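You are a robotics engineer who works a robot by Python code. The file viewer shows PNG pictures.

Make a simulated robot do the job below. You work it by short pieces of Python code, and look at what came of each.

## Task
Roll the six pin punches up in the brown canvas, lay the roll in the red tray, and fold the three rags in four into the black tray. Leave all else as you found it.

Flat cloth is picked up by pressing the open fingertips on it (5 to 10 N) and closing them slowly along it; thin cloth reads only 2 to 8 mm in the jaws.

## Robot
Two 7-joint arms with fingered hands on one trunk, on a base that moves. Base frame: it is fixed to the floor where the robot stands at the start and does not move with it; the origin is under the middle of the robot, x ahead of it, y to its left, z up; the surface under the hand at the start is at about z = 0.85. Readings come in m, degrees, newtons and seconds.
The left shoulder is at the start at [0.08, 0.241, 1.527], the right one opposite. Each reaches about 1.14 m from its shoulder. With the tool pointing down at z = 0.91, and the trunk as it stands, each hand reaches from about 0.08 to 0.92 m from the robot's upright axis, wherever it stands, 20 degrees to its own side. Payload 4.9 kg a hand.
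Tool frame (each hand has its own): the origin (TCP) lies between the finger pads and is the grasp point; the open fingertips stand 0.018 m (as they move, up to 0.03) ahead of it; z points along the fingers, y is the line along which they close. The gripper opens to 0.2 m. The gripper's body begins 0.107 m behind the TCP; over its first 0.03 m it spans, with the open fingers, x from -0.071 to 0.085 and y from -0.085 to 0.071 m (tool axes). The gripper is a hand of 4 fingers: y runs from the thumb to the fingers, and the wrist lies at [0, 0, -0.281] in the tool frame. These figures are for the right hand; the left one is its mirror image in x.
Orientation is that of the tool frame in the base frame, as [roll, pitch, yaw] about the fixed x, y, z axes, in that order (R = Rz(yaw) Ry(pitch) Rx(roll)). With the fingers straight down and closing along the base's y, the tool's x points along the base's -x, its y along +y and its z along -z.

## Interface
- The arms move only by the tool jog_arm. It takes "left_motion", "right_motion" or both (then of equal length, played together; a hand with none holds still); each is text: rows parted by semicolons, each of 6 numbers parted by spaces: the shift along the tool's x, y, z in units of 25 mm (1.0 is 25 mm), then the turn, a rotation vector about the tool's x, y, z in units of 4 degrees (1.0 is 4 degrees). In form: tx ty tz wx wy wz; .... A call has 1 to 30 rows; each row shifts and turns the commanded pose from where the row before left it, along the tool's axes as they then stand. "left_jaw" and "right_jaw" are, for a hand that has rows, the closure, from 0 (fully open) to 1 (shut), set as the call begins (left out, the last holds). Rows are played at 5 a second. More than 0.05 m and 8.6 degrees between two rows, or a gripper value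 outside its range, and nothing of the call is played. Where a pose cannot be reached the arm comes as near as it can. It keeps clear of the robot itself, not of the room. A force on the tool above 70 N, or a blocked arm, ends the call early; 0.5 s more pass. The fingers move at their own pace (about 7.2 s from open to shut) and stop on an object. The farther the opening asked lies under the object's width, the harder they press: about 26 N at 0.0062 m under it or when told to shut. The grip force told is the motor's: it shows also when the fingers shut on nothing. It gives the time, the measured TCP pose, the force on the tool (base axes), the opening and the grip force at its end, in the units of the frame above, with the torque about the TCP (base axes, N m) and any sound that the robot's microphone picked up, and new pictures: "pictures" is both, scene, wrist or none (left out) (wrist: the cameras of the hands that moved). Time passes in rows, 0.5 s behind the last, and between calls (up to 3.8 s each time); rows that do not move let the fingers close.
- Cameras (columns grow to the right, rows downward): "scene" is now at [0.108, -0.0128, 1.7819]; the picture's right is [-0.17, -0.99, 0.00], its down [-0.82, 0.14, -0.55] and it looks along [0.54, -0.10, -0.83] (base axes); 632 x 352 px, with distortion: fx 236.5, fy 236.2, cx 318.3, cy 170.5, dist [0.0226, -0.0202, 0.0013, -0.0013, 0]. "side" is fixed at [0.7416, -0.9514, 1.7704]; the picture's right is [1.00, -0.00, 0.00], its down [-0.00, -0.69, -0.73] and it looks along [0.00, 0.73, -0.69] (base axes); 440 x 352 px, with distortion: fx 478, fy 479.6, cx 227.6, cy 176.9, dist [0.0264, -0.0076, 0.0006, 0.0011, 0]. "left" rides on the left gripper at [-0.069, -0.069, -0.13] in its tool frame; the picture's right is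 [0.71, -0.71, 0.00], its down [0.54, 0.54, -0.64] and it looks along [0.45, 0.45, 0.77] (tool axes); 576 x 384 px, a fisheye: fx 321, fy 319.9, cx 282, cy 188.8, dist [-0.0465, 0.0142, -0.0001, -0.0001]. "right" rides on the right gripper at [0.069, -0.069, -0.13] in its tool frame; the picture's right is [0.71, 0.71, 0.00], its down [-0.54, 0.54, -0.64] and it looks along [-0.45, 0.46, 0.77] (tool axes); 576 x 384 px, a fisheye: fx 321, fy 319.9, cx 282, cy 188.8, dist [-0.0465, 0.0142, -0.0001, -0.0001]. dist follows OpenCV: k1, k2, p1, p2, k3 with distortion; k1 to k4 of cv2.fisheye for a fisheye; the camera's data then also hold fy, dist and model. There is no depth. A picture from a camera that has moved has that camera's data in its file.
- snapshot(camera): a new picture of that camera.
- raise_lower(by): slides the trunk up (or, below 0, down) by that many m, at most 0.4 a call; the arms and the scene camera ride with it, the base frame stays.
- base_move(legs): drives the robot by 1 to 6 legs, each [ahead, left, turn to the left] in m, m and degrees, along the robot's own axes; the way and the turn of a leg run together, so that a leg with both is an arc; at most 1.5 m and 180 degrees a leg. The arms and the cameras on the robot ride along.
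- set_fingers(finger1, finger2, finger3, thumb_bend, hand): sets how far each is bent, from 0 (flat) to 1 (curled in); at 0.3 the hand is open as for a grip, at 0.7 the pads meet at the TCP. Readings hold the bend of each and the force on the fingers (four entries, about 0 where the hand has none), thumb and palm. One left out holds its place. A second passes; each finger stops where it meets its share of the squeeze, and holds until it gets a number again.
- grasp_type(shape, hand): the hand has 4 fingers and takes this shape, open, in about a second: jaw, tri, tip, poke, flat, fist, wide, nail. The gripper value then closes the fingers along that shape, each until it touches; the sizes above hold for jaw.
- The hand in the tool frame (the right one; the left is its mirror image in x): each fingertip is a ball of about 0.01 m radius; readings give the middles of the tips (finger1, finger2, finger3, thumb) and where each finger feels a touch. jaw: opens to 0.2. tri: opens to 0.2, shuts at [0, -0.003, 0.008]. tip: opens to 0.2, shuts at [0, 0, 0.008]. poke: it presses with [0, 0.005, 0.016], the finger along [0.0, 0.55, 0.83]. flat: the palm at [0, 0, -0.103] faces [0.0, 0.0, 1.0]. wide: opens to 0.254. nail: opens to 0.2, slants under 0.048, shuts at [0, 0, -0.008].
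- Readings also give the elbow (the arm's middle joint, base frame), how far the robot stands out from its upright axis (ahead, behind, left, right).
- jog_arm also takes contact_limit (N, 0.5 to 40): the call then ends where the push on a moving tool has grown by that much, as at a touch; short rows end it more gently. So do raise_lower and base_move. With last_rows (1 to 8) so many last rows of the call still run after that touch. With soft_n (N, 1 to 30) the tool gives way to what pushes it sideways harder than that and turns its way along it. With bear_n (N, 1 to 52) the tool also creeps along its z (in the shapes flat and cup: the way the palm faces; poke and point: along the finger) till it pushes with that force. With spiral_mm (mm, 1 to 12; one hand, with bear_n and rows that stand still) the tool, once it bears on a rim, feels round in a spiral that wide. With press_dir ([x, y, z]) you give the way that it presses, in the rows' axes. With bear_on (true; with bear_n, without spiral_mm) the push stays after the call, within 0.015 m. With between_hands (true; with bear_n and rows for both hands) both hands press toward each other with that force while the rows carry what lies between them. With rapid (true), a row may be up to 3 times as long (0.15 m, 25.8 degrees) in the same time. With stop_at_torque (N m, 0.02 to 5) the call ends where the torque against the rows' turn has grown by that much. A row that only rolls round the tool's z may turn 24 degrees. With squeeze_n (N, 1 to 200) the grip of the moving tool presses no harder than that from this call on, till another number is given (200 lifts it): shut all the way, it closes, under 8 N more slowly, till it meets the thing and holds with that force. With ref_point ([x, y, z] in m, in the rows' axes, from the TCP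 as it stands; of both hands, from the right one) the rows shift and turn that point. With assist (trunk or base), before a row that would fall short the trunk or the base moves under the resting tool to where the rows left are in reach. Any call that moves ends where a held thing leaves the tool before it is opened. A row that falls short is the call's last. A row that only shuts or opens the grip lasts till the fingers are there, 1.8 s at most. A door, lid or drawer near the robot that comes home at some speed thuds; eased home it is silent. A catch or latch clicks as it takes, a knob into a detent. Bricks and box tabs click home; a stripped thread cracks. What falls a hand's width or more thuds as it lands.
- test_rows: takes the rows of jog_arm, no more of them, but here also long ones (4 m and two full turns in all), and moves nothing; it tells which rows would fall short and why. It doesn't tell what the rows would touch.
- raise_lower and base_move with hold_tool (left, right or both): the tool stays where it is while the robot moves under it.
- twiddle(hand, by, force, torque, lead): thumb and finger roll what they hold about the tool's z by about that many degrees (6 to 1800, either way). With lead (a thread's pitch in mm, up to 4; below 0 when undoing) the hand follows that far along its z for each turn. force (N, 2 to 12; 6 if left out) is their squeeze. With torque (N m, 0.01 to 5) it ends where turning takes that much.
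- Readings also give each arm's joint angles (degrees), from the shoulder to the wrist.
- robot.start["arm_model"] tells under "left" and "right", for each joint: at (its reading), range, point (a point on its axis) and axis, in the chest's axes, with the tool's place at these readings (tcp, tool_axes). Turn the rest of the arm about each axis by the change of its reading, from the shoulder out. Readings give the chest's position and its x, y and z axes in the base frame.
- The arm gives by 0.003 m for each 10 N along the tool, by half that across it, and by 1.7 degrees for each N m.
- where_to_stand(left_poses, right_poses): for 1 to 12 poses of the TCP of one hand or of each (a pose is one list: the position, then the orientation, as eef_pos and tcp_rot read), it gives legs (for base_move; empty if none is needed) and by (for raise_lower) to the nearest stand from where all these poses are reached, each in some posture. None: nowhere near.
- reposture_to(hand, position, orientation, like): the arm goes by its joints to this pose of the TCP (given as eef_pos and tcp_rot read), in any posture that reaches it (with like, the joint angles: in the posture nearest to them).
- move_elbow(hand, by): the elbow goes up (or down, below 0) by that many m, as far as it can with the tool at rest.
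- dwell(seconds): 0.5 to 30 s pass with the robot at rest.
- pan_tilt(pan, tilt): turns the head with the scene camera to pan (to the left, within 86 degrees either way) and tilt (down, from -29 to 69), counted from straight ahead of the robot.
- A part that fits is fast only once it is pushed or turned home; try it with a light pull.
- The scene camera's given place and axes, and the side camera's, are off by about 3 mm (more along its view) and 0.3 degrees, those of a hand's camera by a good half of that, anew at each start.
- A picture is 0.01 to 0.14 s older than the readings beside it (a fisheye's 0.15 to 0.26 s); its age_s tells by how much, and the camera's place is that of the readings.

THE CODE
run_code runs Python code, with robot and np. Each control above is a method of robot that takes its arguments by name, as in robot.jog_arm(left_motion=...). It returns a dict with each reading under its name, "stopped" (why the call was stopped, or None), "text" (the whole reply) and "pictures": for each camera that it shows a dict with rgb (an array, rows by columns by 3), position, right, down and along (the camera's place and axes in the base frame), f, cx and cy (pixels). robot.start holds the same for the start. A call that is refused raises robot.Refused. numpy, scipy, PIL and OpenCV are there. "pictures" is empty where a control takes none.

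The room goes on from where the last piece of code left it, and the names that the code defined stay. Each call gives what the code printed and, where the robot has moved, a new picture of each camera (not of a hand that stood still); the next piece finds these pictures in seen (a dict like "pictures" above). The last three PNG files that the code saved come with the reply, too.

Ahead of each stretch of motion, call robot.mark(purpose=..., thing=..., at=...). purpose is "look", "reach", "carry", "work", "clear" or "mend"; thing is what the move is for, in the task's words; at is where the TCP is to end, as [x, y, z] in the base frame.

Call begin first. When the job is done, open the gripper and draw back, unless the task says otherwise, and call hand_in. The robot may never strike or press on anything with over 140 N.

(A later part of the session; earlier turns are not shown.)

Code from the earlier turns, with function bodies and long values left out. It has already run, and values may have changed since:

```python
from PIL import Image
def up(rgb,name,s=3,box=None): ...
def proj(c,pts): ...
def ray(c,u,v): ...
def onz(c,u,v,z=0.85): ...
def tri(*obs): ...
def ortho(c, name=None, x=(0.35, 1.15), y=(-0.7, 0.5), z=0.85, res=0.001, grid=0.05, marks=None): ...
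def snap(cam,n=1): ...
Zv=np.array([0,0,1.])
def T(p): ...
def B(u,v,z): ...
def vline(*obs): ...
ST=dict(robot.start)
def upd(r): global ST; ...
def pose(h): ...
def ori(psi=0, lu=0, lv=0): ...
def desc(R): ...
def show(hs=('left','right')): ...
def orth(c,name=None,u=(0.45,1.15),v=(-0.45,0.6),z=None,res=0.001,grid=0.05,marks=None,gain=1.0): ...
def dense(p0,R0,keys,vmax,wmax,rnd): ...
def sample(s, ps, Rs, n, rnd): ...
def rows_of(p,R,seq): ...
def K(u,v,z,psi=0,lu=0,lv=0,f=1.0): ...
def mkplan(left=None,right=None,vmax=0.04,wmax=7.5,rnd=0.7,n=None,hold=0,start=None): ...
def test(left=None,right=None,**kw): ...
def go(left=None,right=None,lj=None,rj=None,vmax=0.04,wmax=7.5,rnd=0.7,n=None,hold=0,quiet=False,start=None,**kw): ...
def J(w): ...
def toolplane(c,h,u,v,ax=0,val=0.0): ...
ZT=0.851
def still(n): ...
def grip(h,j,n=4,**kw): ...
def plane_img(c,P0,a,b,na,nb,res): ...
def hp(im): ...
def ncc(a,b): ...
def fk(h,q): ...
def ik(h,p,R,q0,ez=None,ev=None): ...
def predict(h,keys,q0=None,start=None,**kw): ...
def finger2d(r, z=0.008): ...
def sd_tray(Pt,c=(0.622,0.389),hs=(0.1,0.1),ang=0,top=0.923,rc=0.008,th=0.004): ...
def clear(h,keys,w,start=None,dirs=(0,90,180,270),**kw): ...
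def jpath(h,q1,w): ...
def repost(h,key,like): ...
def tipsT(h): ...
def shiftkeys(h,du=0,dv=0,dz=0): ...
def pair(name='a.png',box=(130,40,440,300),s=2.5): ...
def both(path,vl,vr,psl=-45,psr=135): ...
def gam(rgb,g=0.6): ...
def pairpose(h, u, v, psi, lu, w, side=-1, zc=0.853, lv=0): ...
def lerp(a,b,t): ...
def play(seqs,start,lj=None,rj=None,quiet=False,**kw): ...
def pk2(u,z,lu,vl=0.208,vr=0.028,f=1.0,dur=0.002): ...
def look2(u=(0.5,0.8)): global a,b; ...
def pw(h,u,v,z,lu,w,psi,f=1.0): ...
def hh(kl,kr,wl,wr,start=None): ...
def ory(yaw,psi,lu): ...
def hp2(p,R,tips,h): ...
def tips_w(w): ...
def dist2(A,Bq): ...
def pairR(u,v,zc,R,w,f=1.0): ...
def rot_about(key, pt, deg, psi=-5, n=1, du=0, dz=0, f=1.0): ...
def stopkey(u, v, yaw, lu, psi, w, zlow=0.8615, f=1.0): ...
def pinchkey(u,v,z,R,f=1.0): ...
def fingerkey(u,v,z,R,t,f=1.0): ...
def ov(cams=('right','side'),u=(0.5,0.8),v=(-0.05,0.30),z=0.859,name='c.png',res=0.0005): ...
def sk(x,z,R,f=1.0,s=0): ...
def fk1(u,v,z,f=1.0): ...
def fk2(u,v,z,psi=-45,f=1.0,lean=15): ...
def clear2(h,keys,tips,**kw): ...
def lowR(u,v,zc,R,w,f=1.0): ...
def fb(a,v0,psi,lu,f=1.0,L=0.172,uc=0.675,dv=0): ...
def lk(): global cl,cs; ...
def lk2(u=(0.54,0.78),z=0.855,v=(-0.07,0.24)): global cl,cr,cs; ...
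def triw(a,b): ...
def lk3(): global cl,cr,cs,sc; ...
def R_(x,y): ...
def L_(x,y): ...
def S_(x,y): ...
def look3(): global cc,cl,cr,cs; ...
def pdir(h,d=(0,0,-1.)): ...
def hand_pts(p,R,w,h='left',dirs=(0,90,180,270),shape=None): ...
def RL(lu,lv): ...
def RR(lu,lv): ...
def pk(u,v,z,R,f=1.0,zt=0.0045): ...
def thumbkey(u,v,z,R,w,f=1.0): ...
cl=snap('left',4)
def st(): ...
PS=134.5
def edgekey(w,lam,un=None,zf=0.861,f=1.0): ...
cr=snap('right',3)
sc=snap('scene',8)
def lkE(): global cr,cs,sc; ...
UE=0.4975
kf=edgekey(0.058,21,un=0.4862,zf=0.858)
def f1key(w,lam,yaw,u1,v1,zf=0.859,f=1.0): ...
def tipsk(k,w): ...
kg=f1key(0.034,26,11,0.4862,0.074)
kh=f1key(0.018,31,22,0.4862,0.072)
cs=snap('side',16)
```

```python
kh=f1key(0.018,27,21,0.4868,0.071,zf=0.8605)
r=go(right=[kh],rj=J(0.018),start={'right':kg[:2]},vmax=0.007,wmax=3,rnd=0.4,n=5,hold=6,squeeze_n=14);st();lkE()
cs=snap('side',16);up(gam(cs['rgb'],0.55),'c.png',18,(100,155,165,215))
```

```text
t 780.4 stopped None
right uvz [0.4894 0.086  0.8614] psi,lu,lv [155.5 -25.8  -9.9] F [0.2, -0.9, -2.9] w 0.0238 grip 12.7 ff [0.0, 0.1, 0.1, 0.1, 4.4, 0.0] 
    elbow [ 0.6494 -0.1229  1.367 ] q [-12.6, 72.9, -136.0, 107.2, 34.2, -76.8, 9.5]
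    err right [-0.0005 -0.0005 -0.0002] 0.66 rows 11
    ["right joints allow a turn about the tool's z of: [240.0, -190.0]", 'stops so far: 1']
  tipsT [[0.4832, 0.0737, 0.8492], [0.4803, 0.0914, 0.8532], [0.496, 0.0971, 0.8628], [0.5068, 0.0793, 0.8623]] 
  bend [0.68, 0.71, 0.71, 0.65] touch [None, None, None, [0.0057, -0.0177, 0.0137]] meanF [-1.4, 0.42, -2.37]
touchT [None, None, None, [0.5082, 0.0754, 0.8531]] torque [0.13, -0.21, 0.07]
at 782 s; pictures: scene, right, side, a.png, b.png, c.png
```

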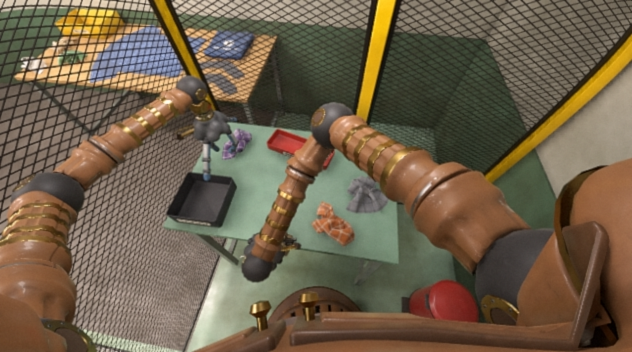

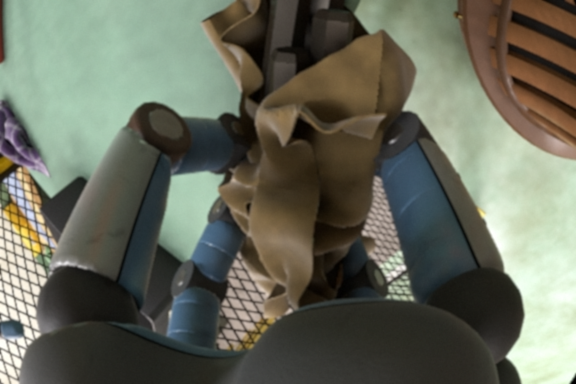

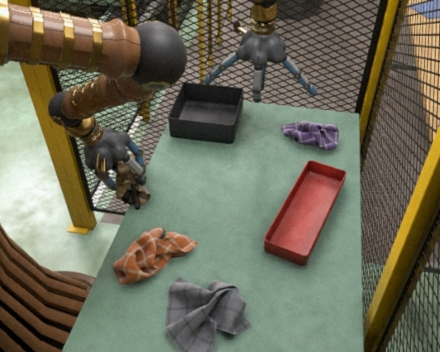

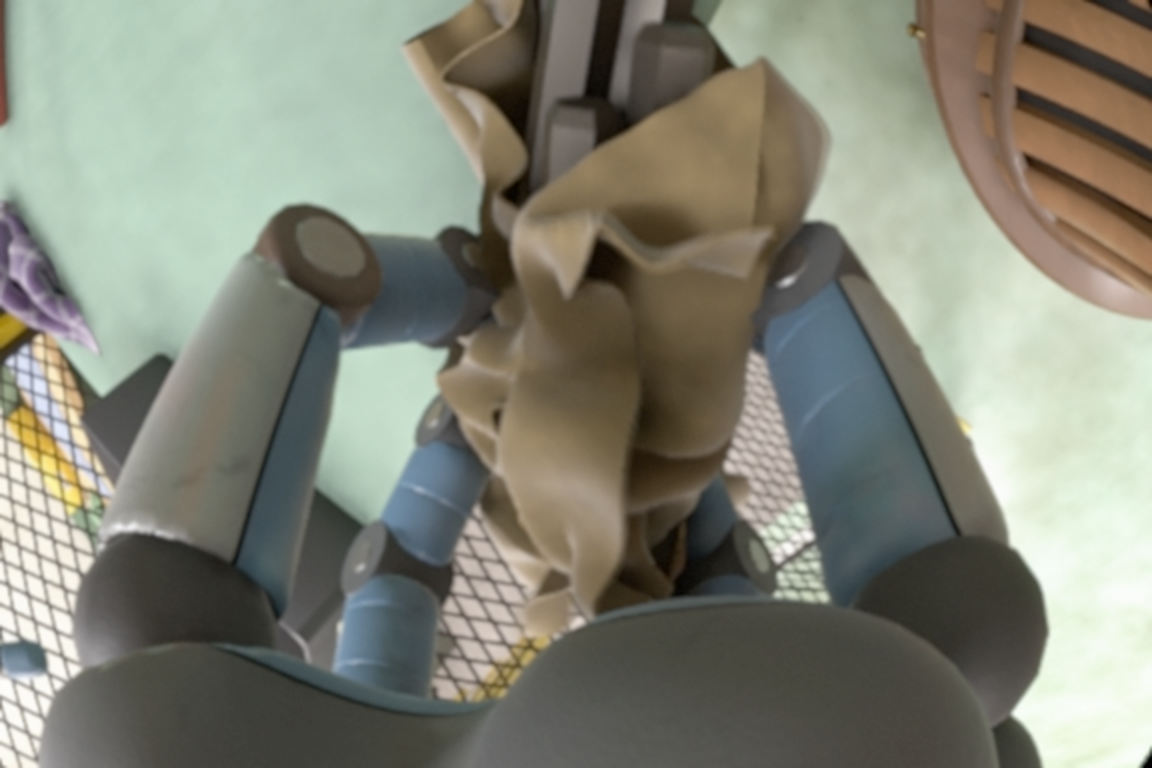

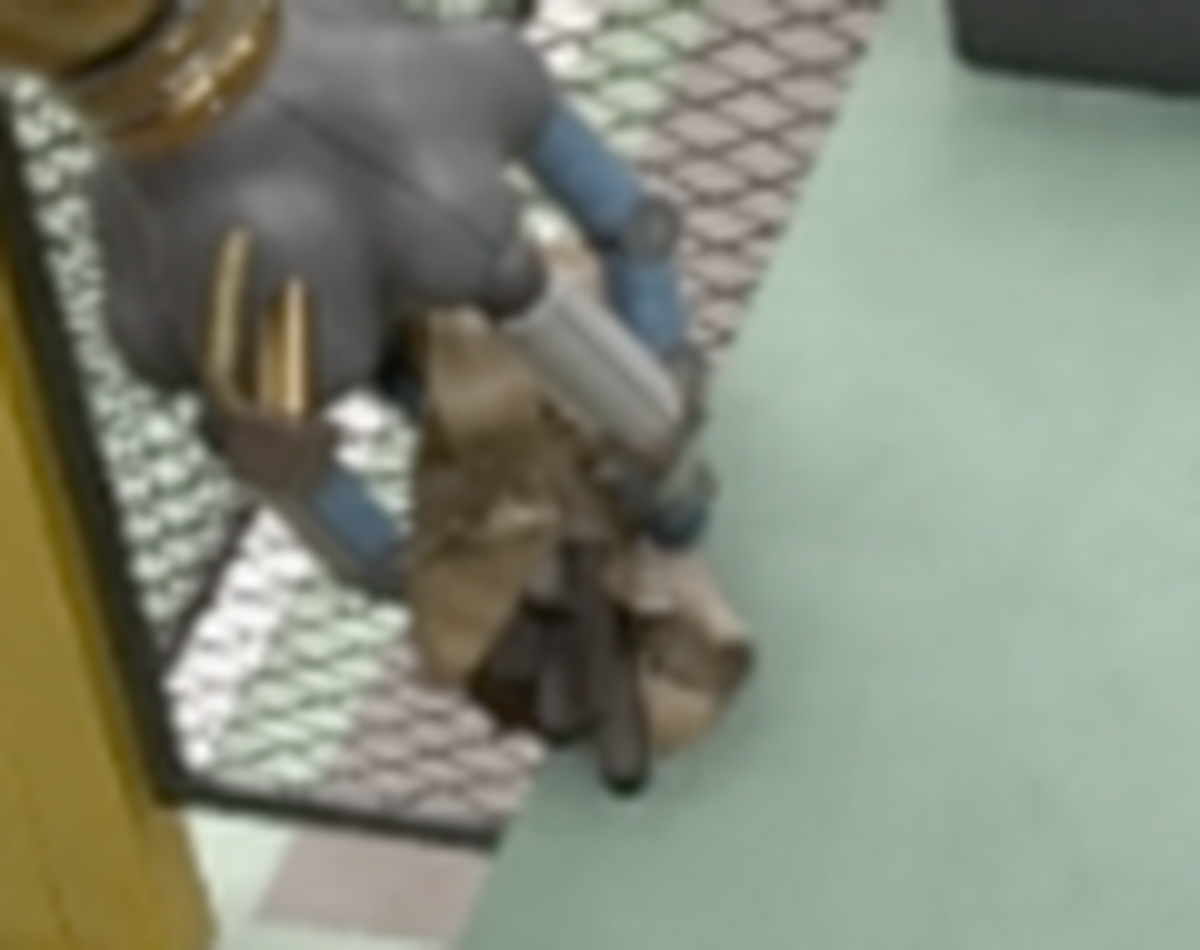

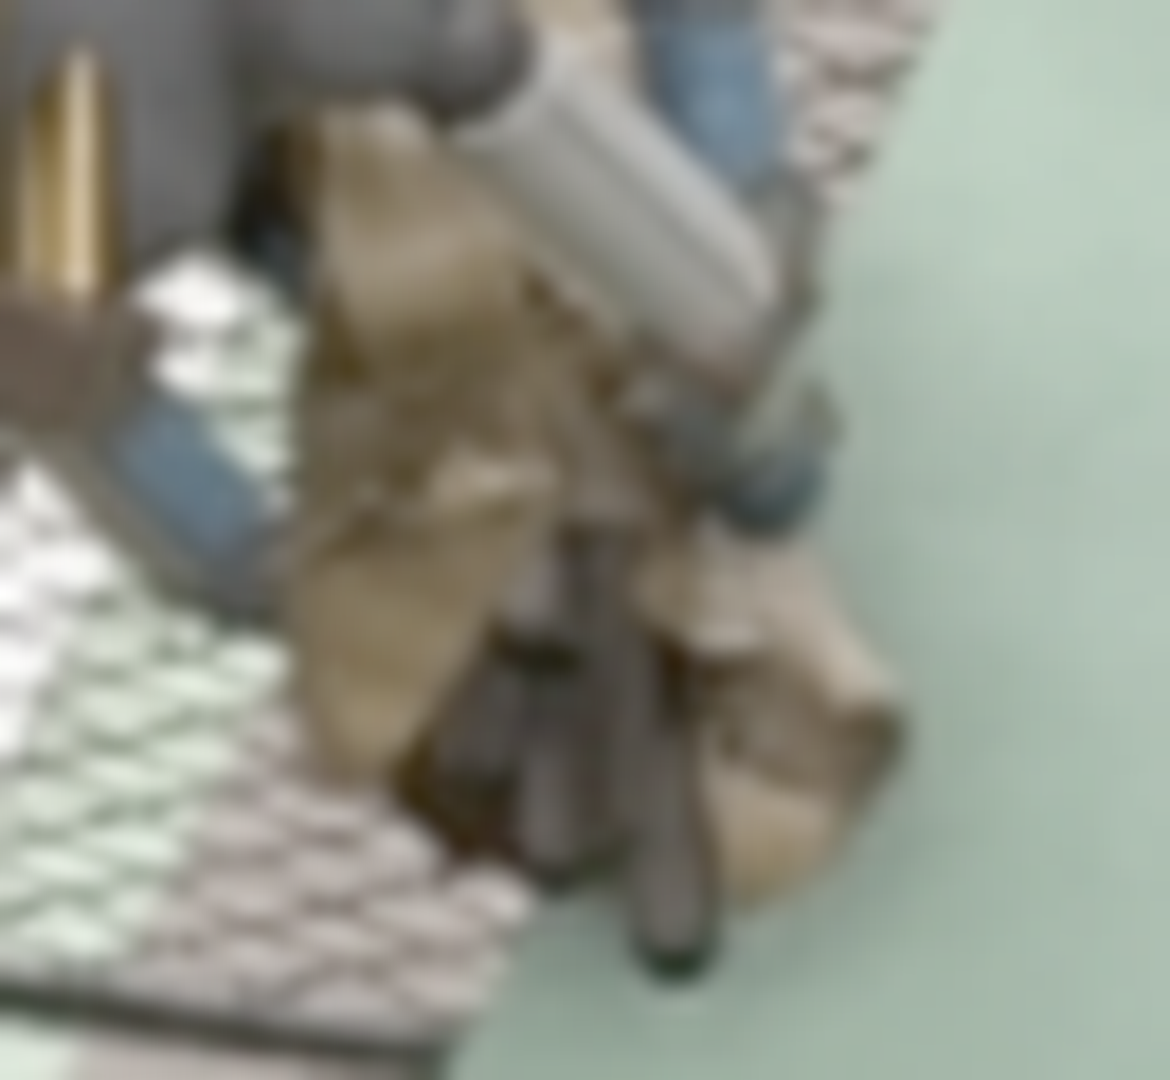

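```python
TP=np.array(ST['right_fingertips']);print(TP)
def cagekey(u,v,zlow,R,f=1.0):
    W=R.apply(TP);c=W.mean(0);return (B(u,v,0)-np.array([c[0],c[1],0])+Zv*(zlow-W[:,2].min()),R,f)
k1=cagekey(0.492,0.086,0.8635,ory(30,PS,-6));k2=cagekey(0.57,0.085,0.8628,ory(55,PS,0))
pl=mkplan(right=[k1,k2],start={'right':kh[:2]},vmax=0.009,wmax=3.5,rnd=0.7)['right'][1]
o=[]
for p,R in pl:
    W=np.array([T(p+R.apply(t)) for t in TP]);du=np.clip(UE-W[:,0],0,None);dz=np.clip(W[:,2]-ZT,0,None);o.append(np.hypot(du,dz).min()-0.01)
print(np.round(np.array(o)*1000,1))
test(right=[k1,k2])
```

```text
[[ 0.017   0.0037  0.0061]
 [ 0.001   0.0127  0.0042]
 [-0.0125 -0.001   0.0035]
 [-0.0003 -0.0178  0.0056]]
[1.6 2.2 2.9 3.6 4.3 4.9 5.5 4.4 2.4 2.3 2.3 2.2 2.1 2.  1.9 1.8 1.8]
9 rows: every row is in reach
right fingertips at the last pose, as now bent (base frame): [[0.572, -0.034, 0.862], [0.563, -0.018, 0.864], [0.577, -0.004, 0.865], [0.594, -0.018, 0.862]]
at 782 s; pictures: scene, side
```

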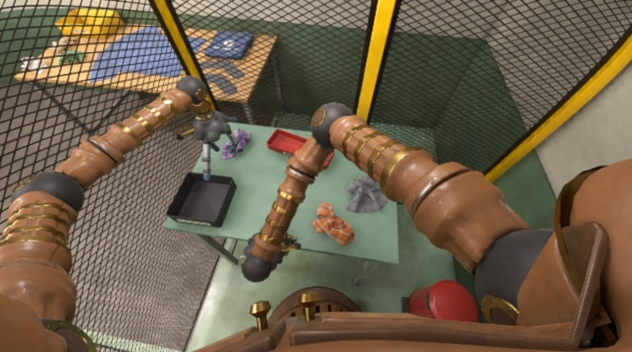

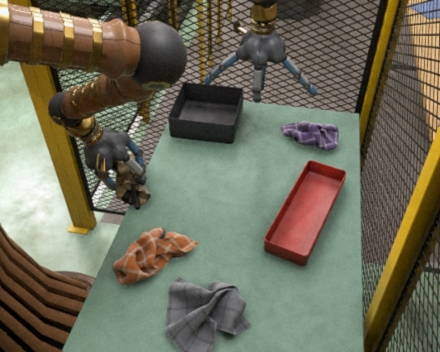

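```python
robot.mark(purpose='carry',thing='the canvas roll',at=[float(x) for x in k2[0]])
r=go(right=[k1,k2],start={'right':kh[:2]},vmax=0.009,wmax=3.5,rnd=0.7,hold=3);st()
def lkF(bs,bc):
    global cr,cs,sc,cl
    cr=snap('right',3);up(gam(cr['rgb'],0.65),'a.png',2)
    cs=snap('side',12);up(gam(cs['rgb'],0.6),'b.png',1100/(bs[2]-bs[0]),bs)
    sc=snap('scene',12);up(gam(sc['rgb'],0.6),'c.png',1100/(bc[2]-bc[0]),bc)
def boxes(p,hs=45,hc=42):
    a=proj(cs,np.array([p]))[0];b=proj(sc,np.array([p]))[0]
    return (int(a[0]-hs),int(a[1]-hs*.85),int(a[0]+hs),int(a[1]+hs*.75)),(int(b[0]-hc),int(b[1]-hc*.8),int(b[0]+hc),int(b[1]+hc*.7))
lkF(*boxes(pose('right')[0]))
```

```text
t 786.4 stopped None
right uvz [0.5687 0.0859 0.8708] psi,lu,lv [-1.705e+02 -1.000e-01 -3.000e-01] F [-2.1, 3.1, 2.7] w 0.0175 grip 0.7 ff [0.1, 0.0, 0.0, 0.0, 0.2, 0.1] 
    elbow [ 0.7102 -0.2053  1.416 ] q [1.3, 78.9, -130.2, 96.7, 69.8, -52.5, -64.9]
    err right [-0.0005 -0.0003  0.0019] 0.36 rows 20
    ["right joints allow a turn about the tool's z of: [290.0, -110.0]", 'stops so far: 1']
  tipsT [[0.5672, 0.0654, 0.8626], [0.5527, 0.0833, 0.8623], [0.5672, 0.103, 0.8642], [0.589, 0.0893, 0.8622]] 
  bend [0.66, 0.68, 0.67, 0.66] touch None meanF [-2.16, 3.02, 2.23]
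at 786 s; pictures: scene, right, side, a.png, b.png, c.png
```

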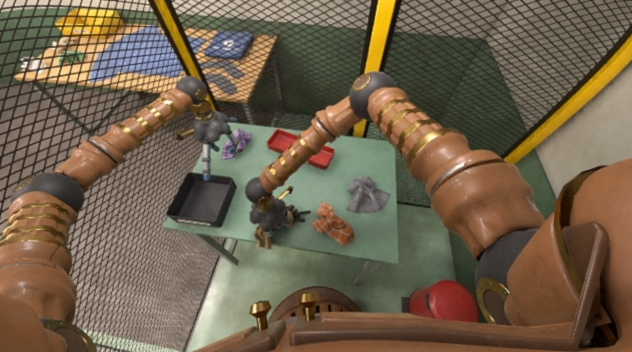

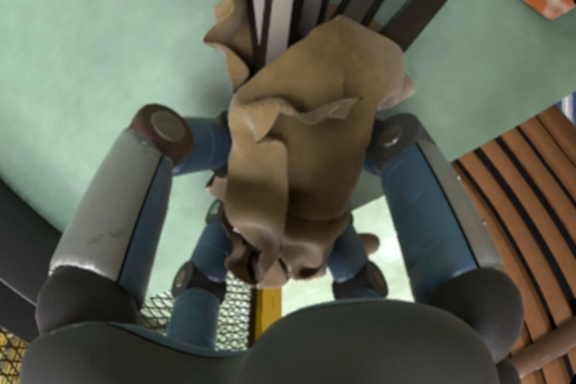

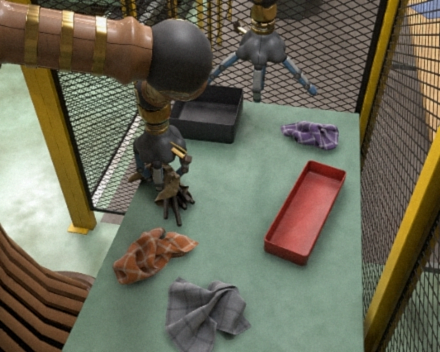

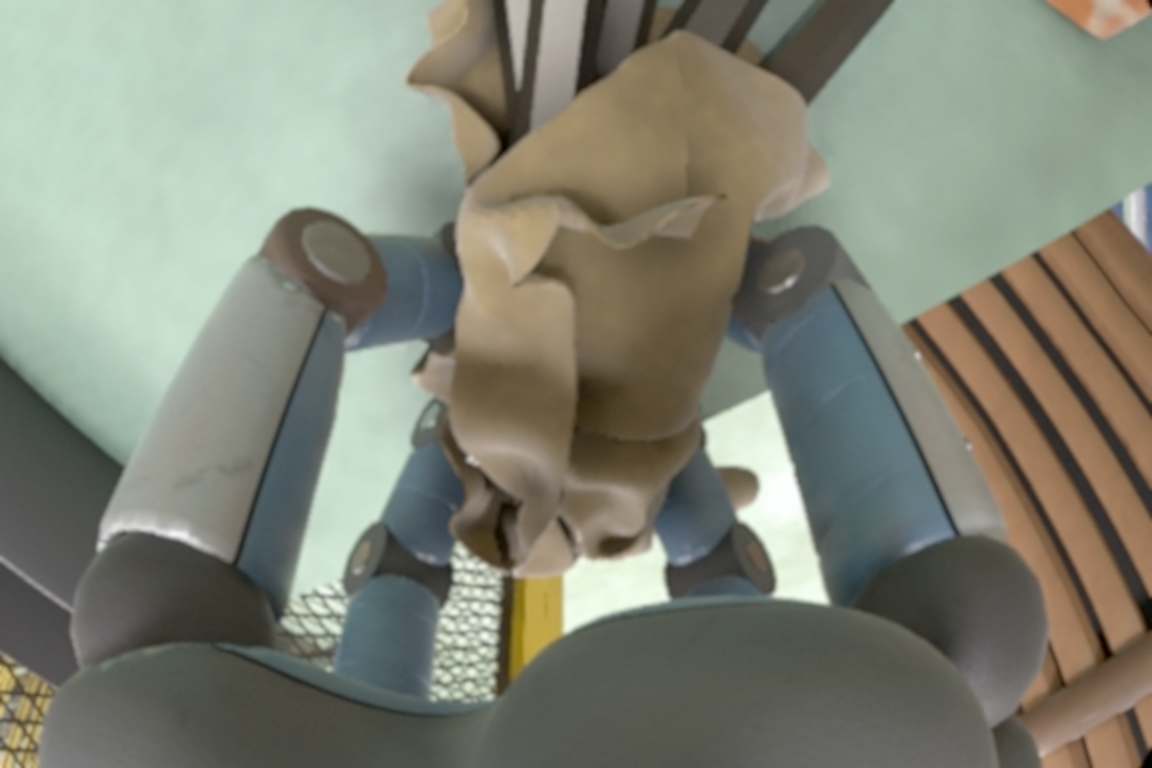

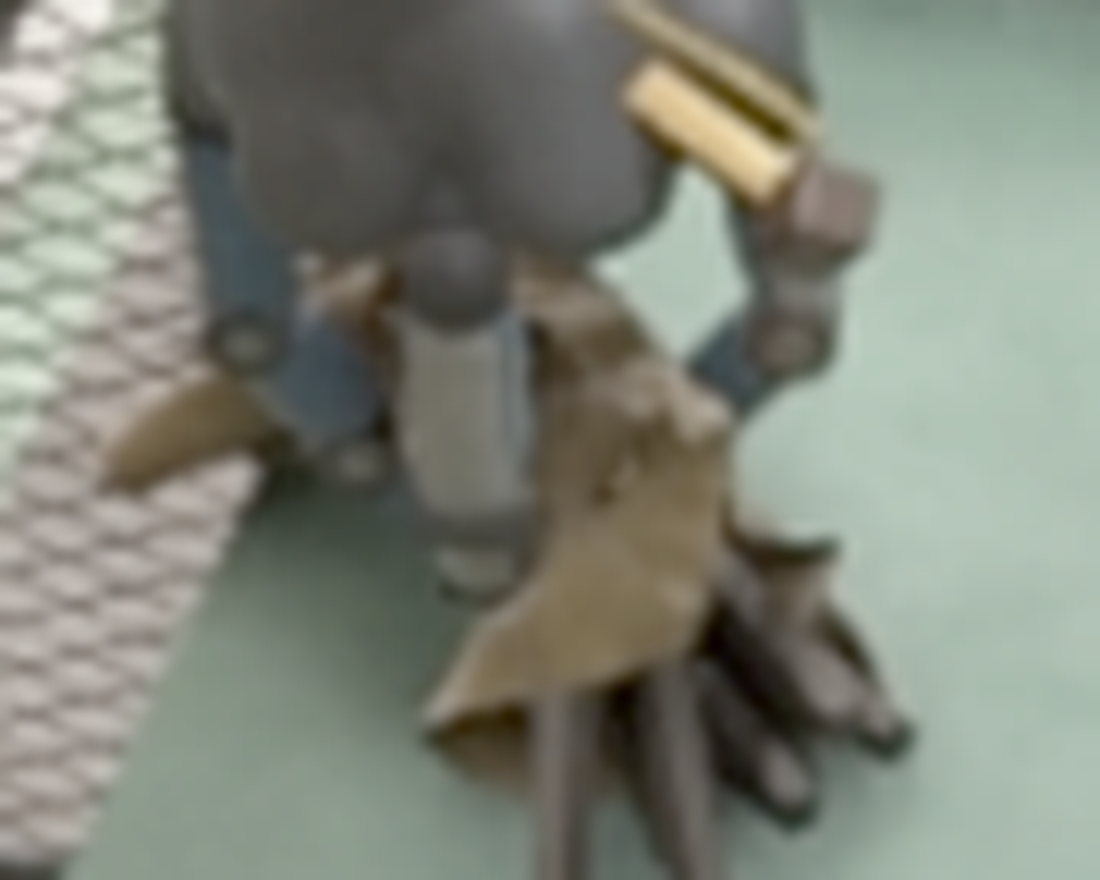

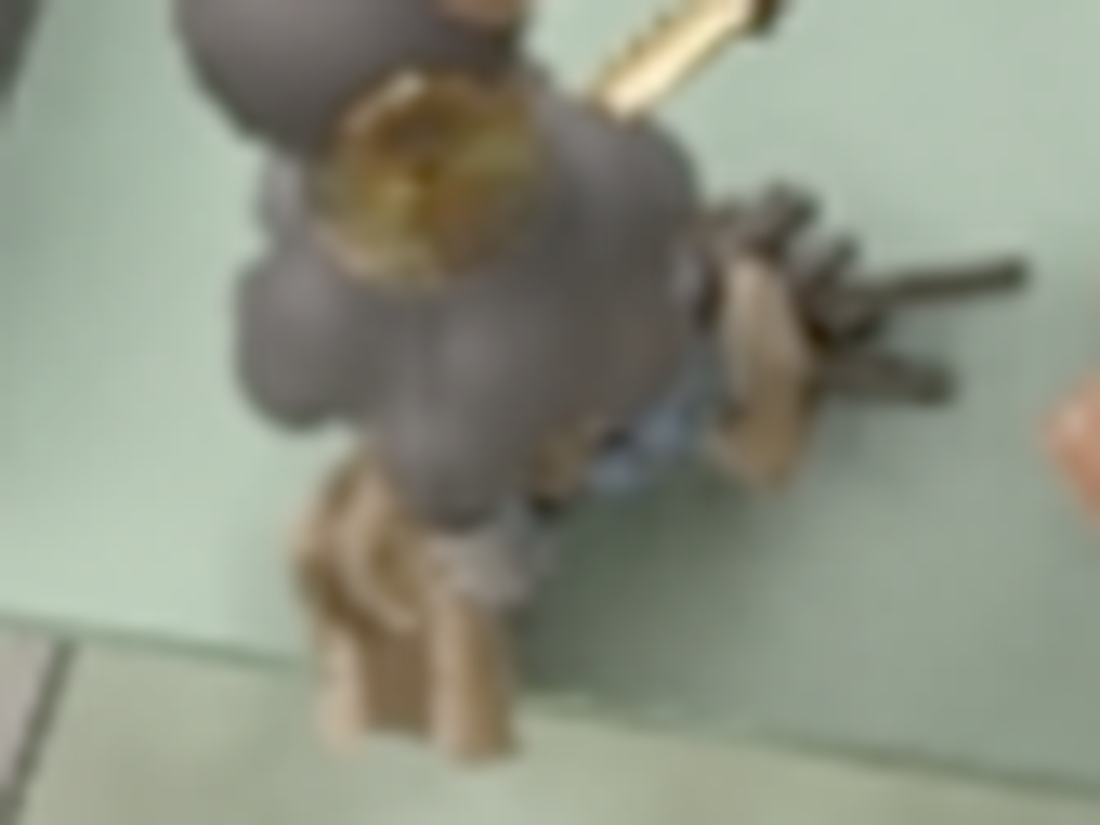

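```python
import types
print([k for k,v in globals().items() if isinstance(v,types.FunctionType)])
cs=snap('side',16);sc=snap('scene',16)
Image.fromarray(np.hstack([orth(c,None,u=(0.46,0.90),v=(-0.14,0.30),z=0.857,res=0.0005,gain=1.3,grid=0.05,marks=tipsT('right')) for c in (sc,cs)])).save('a.png')
names=['R3','R4','R5','R6','R7','R8','R9','R10','R11','R12','R13','R14']
ims=[gam(globals()[n]['rgb'],0.8) for n in names]
Image.fromarray(np.vstack([np.hstack(ims[i:i+3]) for i in range(0,12,3)])).save('b.png')
```

```text
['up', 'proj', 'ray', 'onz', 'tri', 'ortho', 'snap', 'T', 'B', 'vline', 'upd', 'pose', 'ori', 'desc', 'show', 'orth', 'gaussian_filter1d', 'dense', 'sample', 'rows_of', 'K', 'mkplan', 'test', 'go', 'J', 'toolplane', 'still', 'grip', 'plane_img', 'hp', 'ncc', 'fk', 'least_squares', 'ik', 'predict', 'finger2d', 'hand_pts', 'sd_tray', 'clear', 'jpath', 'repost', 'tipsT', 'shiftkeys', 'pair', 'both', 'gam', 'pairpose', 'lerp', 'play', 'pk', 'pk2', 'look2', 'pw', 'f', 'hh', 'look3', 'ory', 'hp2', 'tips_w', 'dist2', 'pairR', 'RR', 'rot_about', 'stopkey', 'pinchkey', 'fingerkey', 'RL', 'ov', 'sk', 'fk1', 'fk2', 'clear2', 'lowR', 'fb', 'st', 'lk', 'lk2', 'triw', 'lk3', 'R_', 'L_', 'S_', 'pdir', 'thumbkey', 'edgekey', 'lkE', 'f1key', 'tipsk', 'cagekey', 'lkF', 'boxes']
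at 786 s; pictures: a.png, b.png
```

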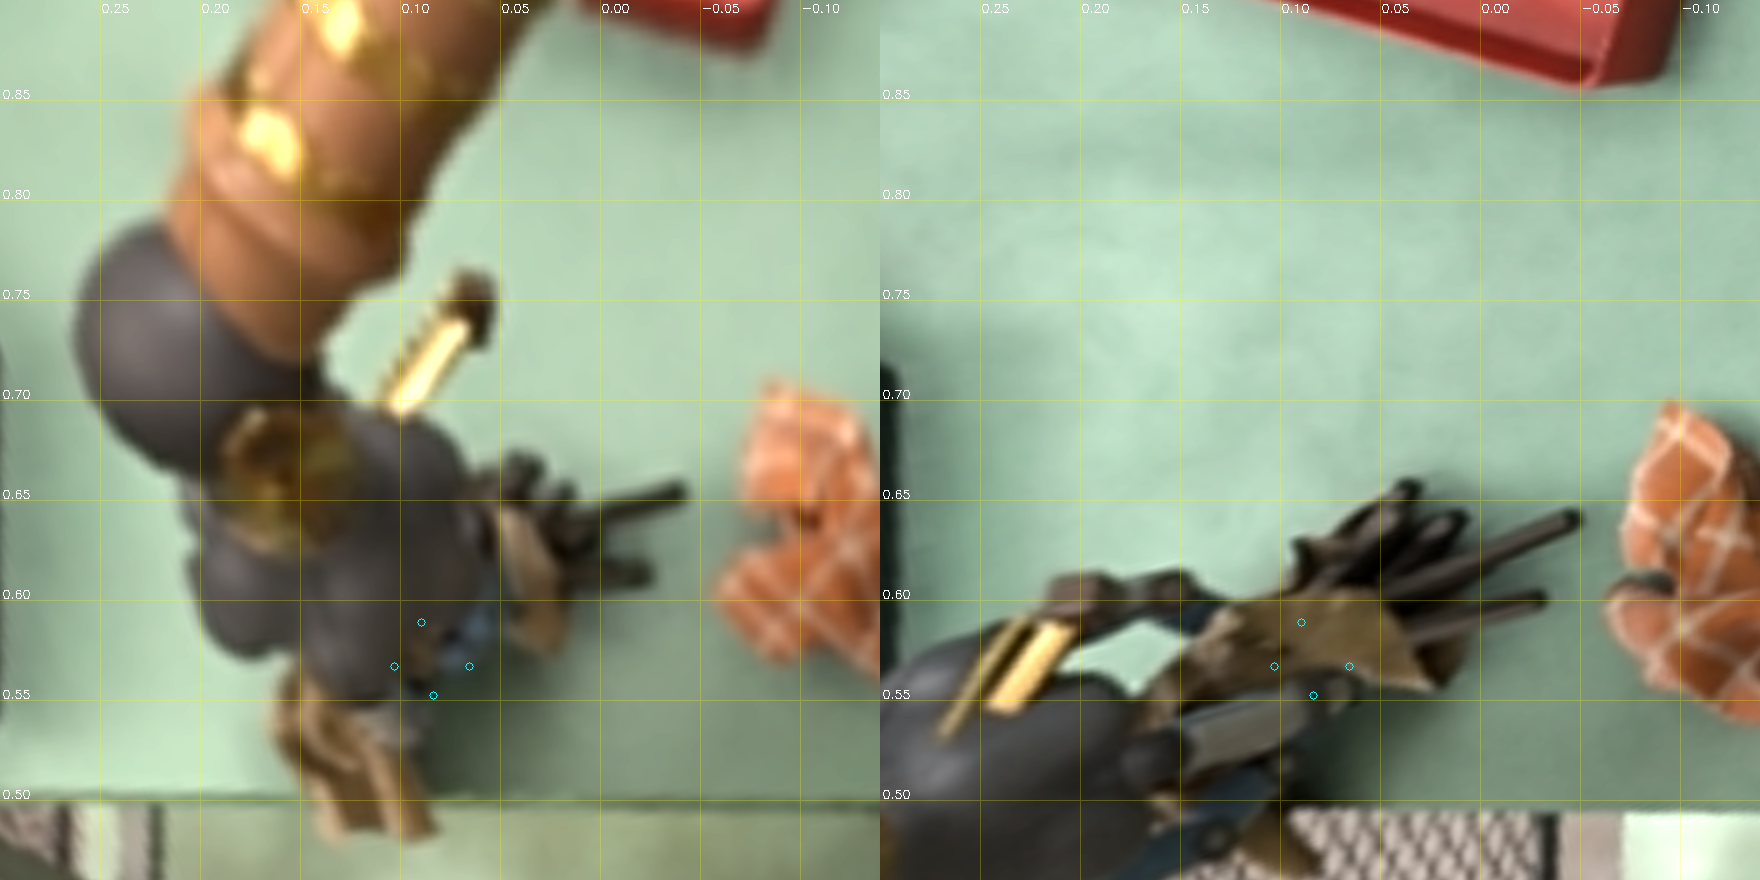

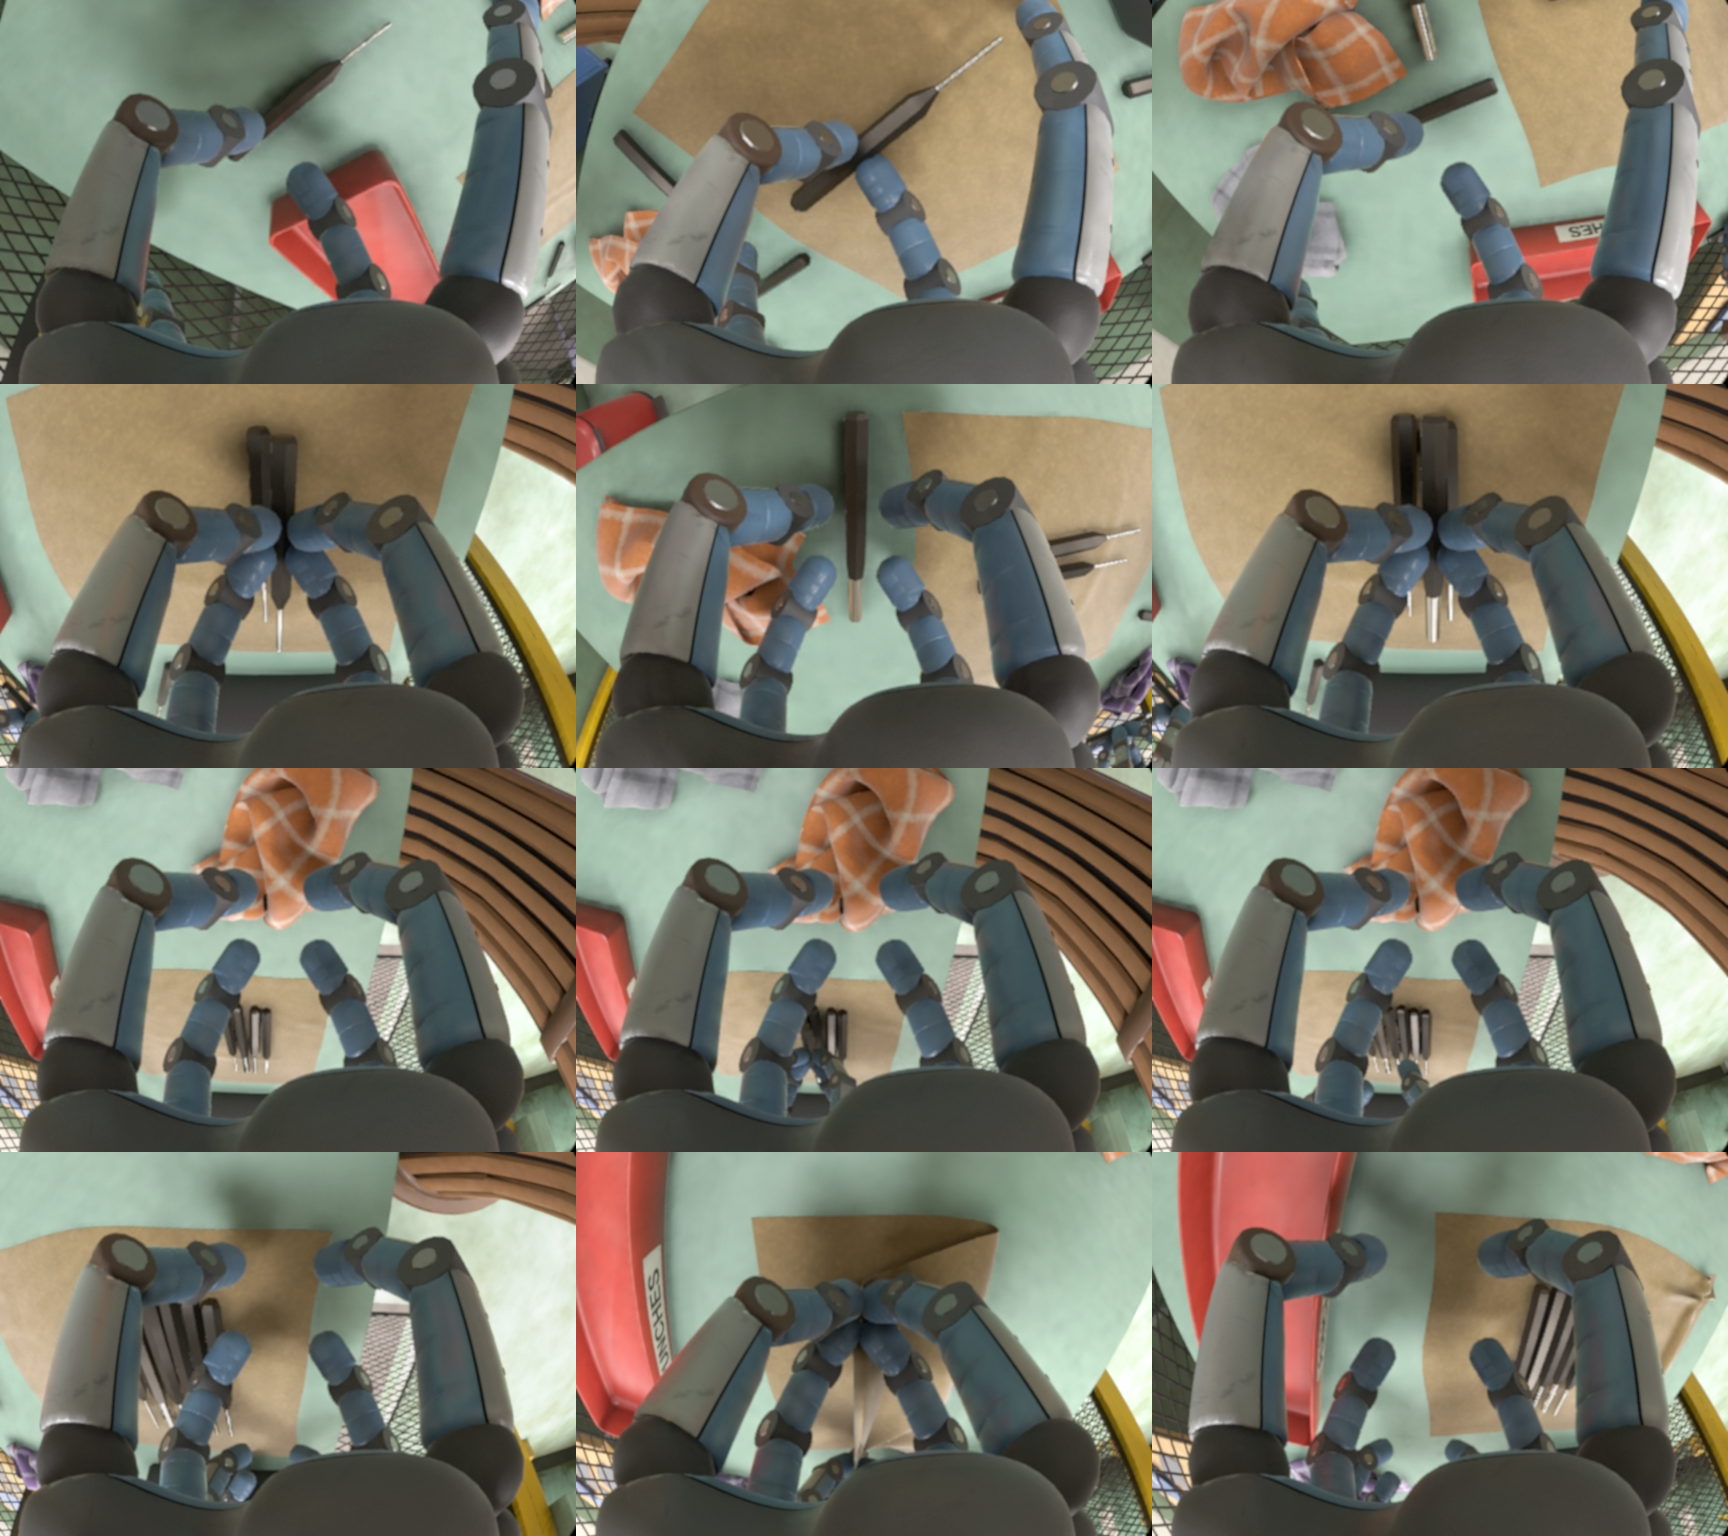

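```python
ks=[K(0.580,0.105,0.885,178),K(0.615,0.155,0.915,155),K(0.67,0.185,0.93,140)]
hh(None,ks,0.035,0.01,start={'right':k2[:2]});clear('right',ks,0.01,start={'right':k2[:2]})
robot.mark(purpose='mend',thing='the brown canvas',at=[float(x) for x in ks[-1][0]])
r=grip('right',1.0,3,squeeze_n=200)
r=go(right=ks,start={'right':k2[:2]},vmax=0.012,wmax=4,rnd=1.0,hold=2);st()
cr=snap('right',3);up(gam(cr['rgb'],0.65),'a.png',2)
cs=snap('side',12);sc=snap('scene',12)
up(gam(cs['rgb'],0.65),'b.png',7,(115,105,275,245))
Image.fromarray(np.hstack([orth(c,None,u=(0.46,0.90),v=(-0.14,0.30),z=0.857,res=0.0005,gain=1.3,grid=0.05,marks=tipsT('right')) for c in (sc,cs)])).save('c.png')
```

```text
hand-hand mm [166. 152. 135. 116.  99.  85.  73.  67.  57.]
right clearance mm black,red,table,lfence,bfence [ 64.7 205.6   2.9 317.2 397.2] at rows [8 8 0 8 8]
t 787.7 stopped None
right uvz [0.5688 0.0857 0.8706] psi,lu,lv [-1.704e+02 -1.000e-01 -3.000e-01] F [-1.2, 1.8, 1.3] w 0.0172 grip 25.2 ff [0.0, 0.0, 0.2, 0.0, 0.0, 0.1] 
    elbow [ 0.7102 -0.2053  1.416 ] q [1.3, 78.9, -130.3, 96.7, 69.7, -52.4, -64.9]
   tips [[0.0104, 0.0011, 0.0041], [0.0011, 0.011, 0.0052], [-0.0124, -0.0026, 0.0035], [-0.0002, -0.0161, 0.0066]]
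t 792.4 stopped None
right uvz [0.6697 0.1844 0.9304] psi,lu,lv [140.2  -0.3  -0.3] F [0.2, 3.1, -2.2] w 0.0172 grip 25.9 ff [0.1, 0.0, 0.1, 0.1, 0.0, 0.1] 
    elbow [ 0.7014 -0.1795  1.42  ] q [-1.7, 78.8, -117.8, 78.4, 82.8, -60.4, -37.3]
    err right [-0.0003 -0.0006  0.0004] 0.45 rows 19
    ["right joints allow a turn about the tool's z of: [240.0, -130.0]", 'stops so far: 1']
  tipsT [[0.6641, 0.1778, 0.927], [0.66, 0.1919, 0.925], [0.6797, 0.1923, 0.927], [0.6822, 0.1743, 0.9238]] 
  bend [0.72, 0.71, 0.71, 0.66] touch None meanF [0.03, 2.85, -2.19]
at 794 s; pictures: scene, right, side, a.png, b.png, c.png
```

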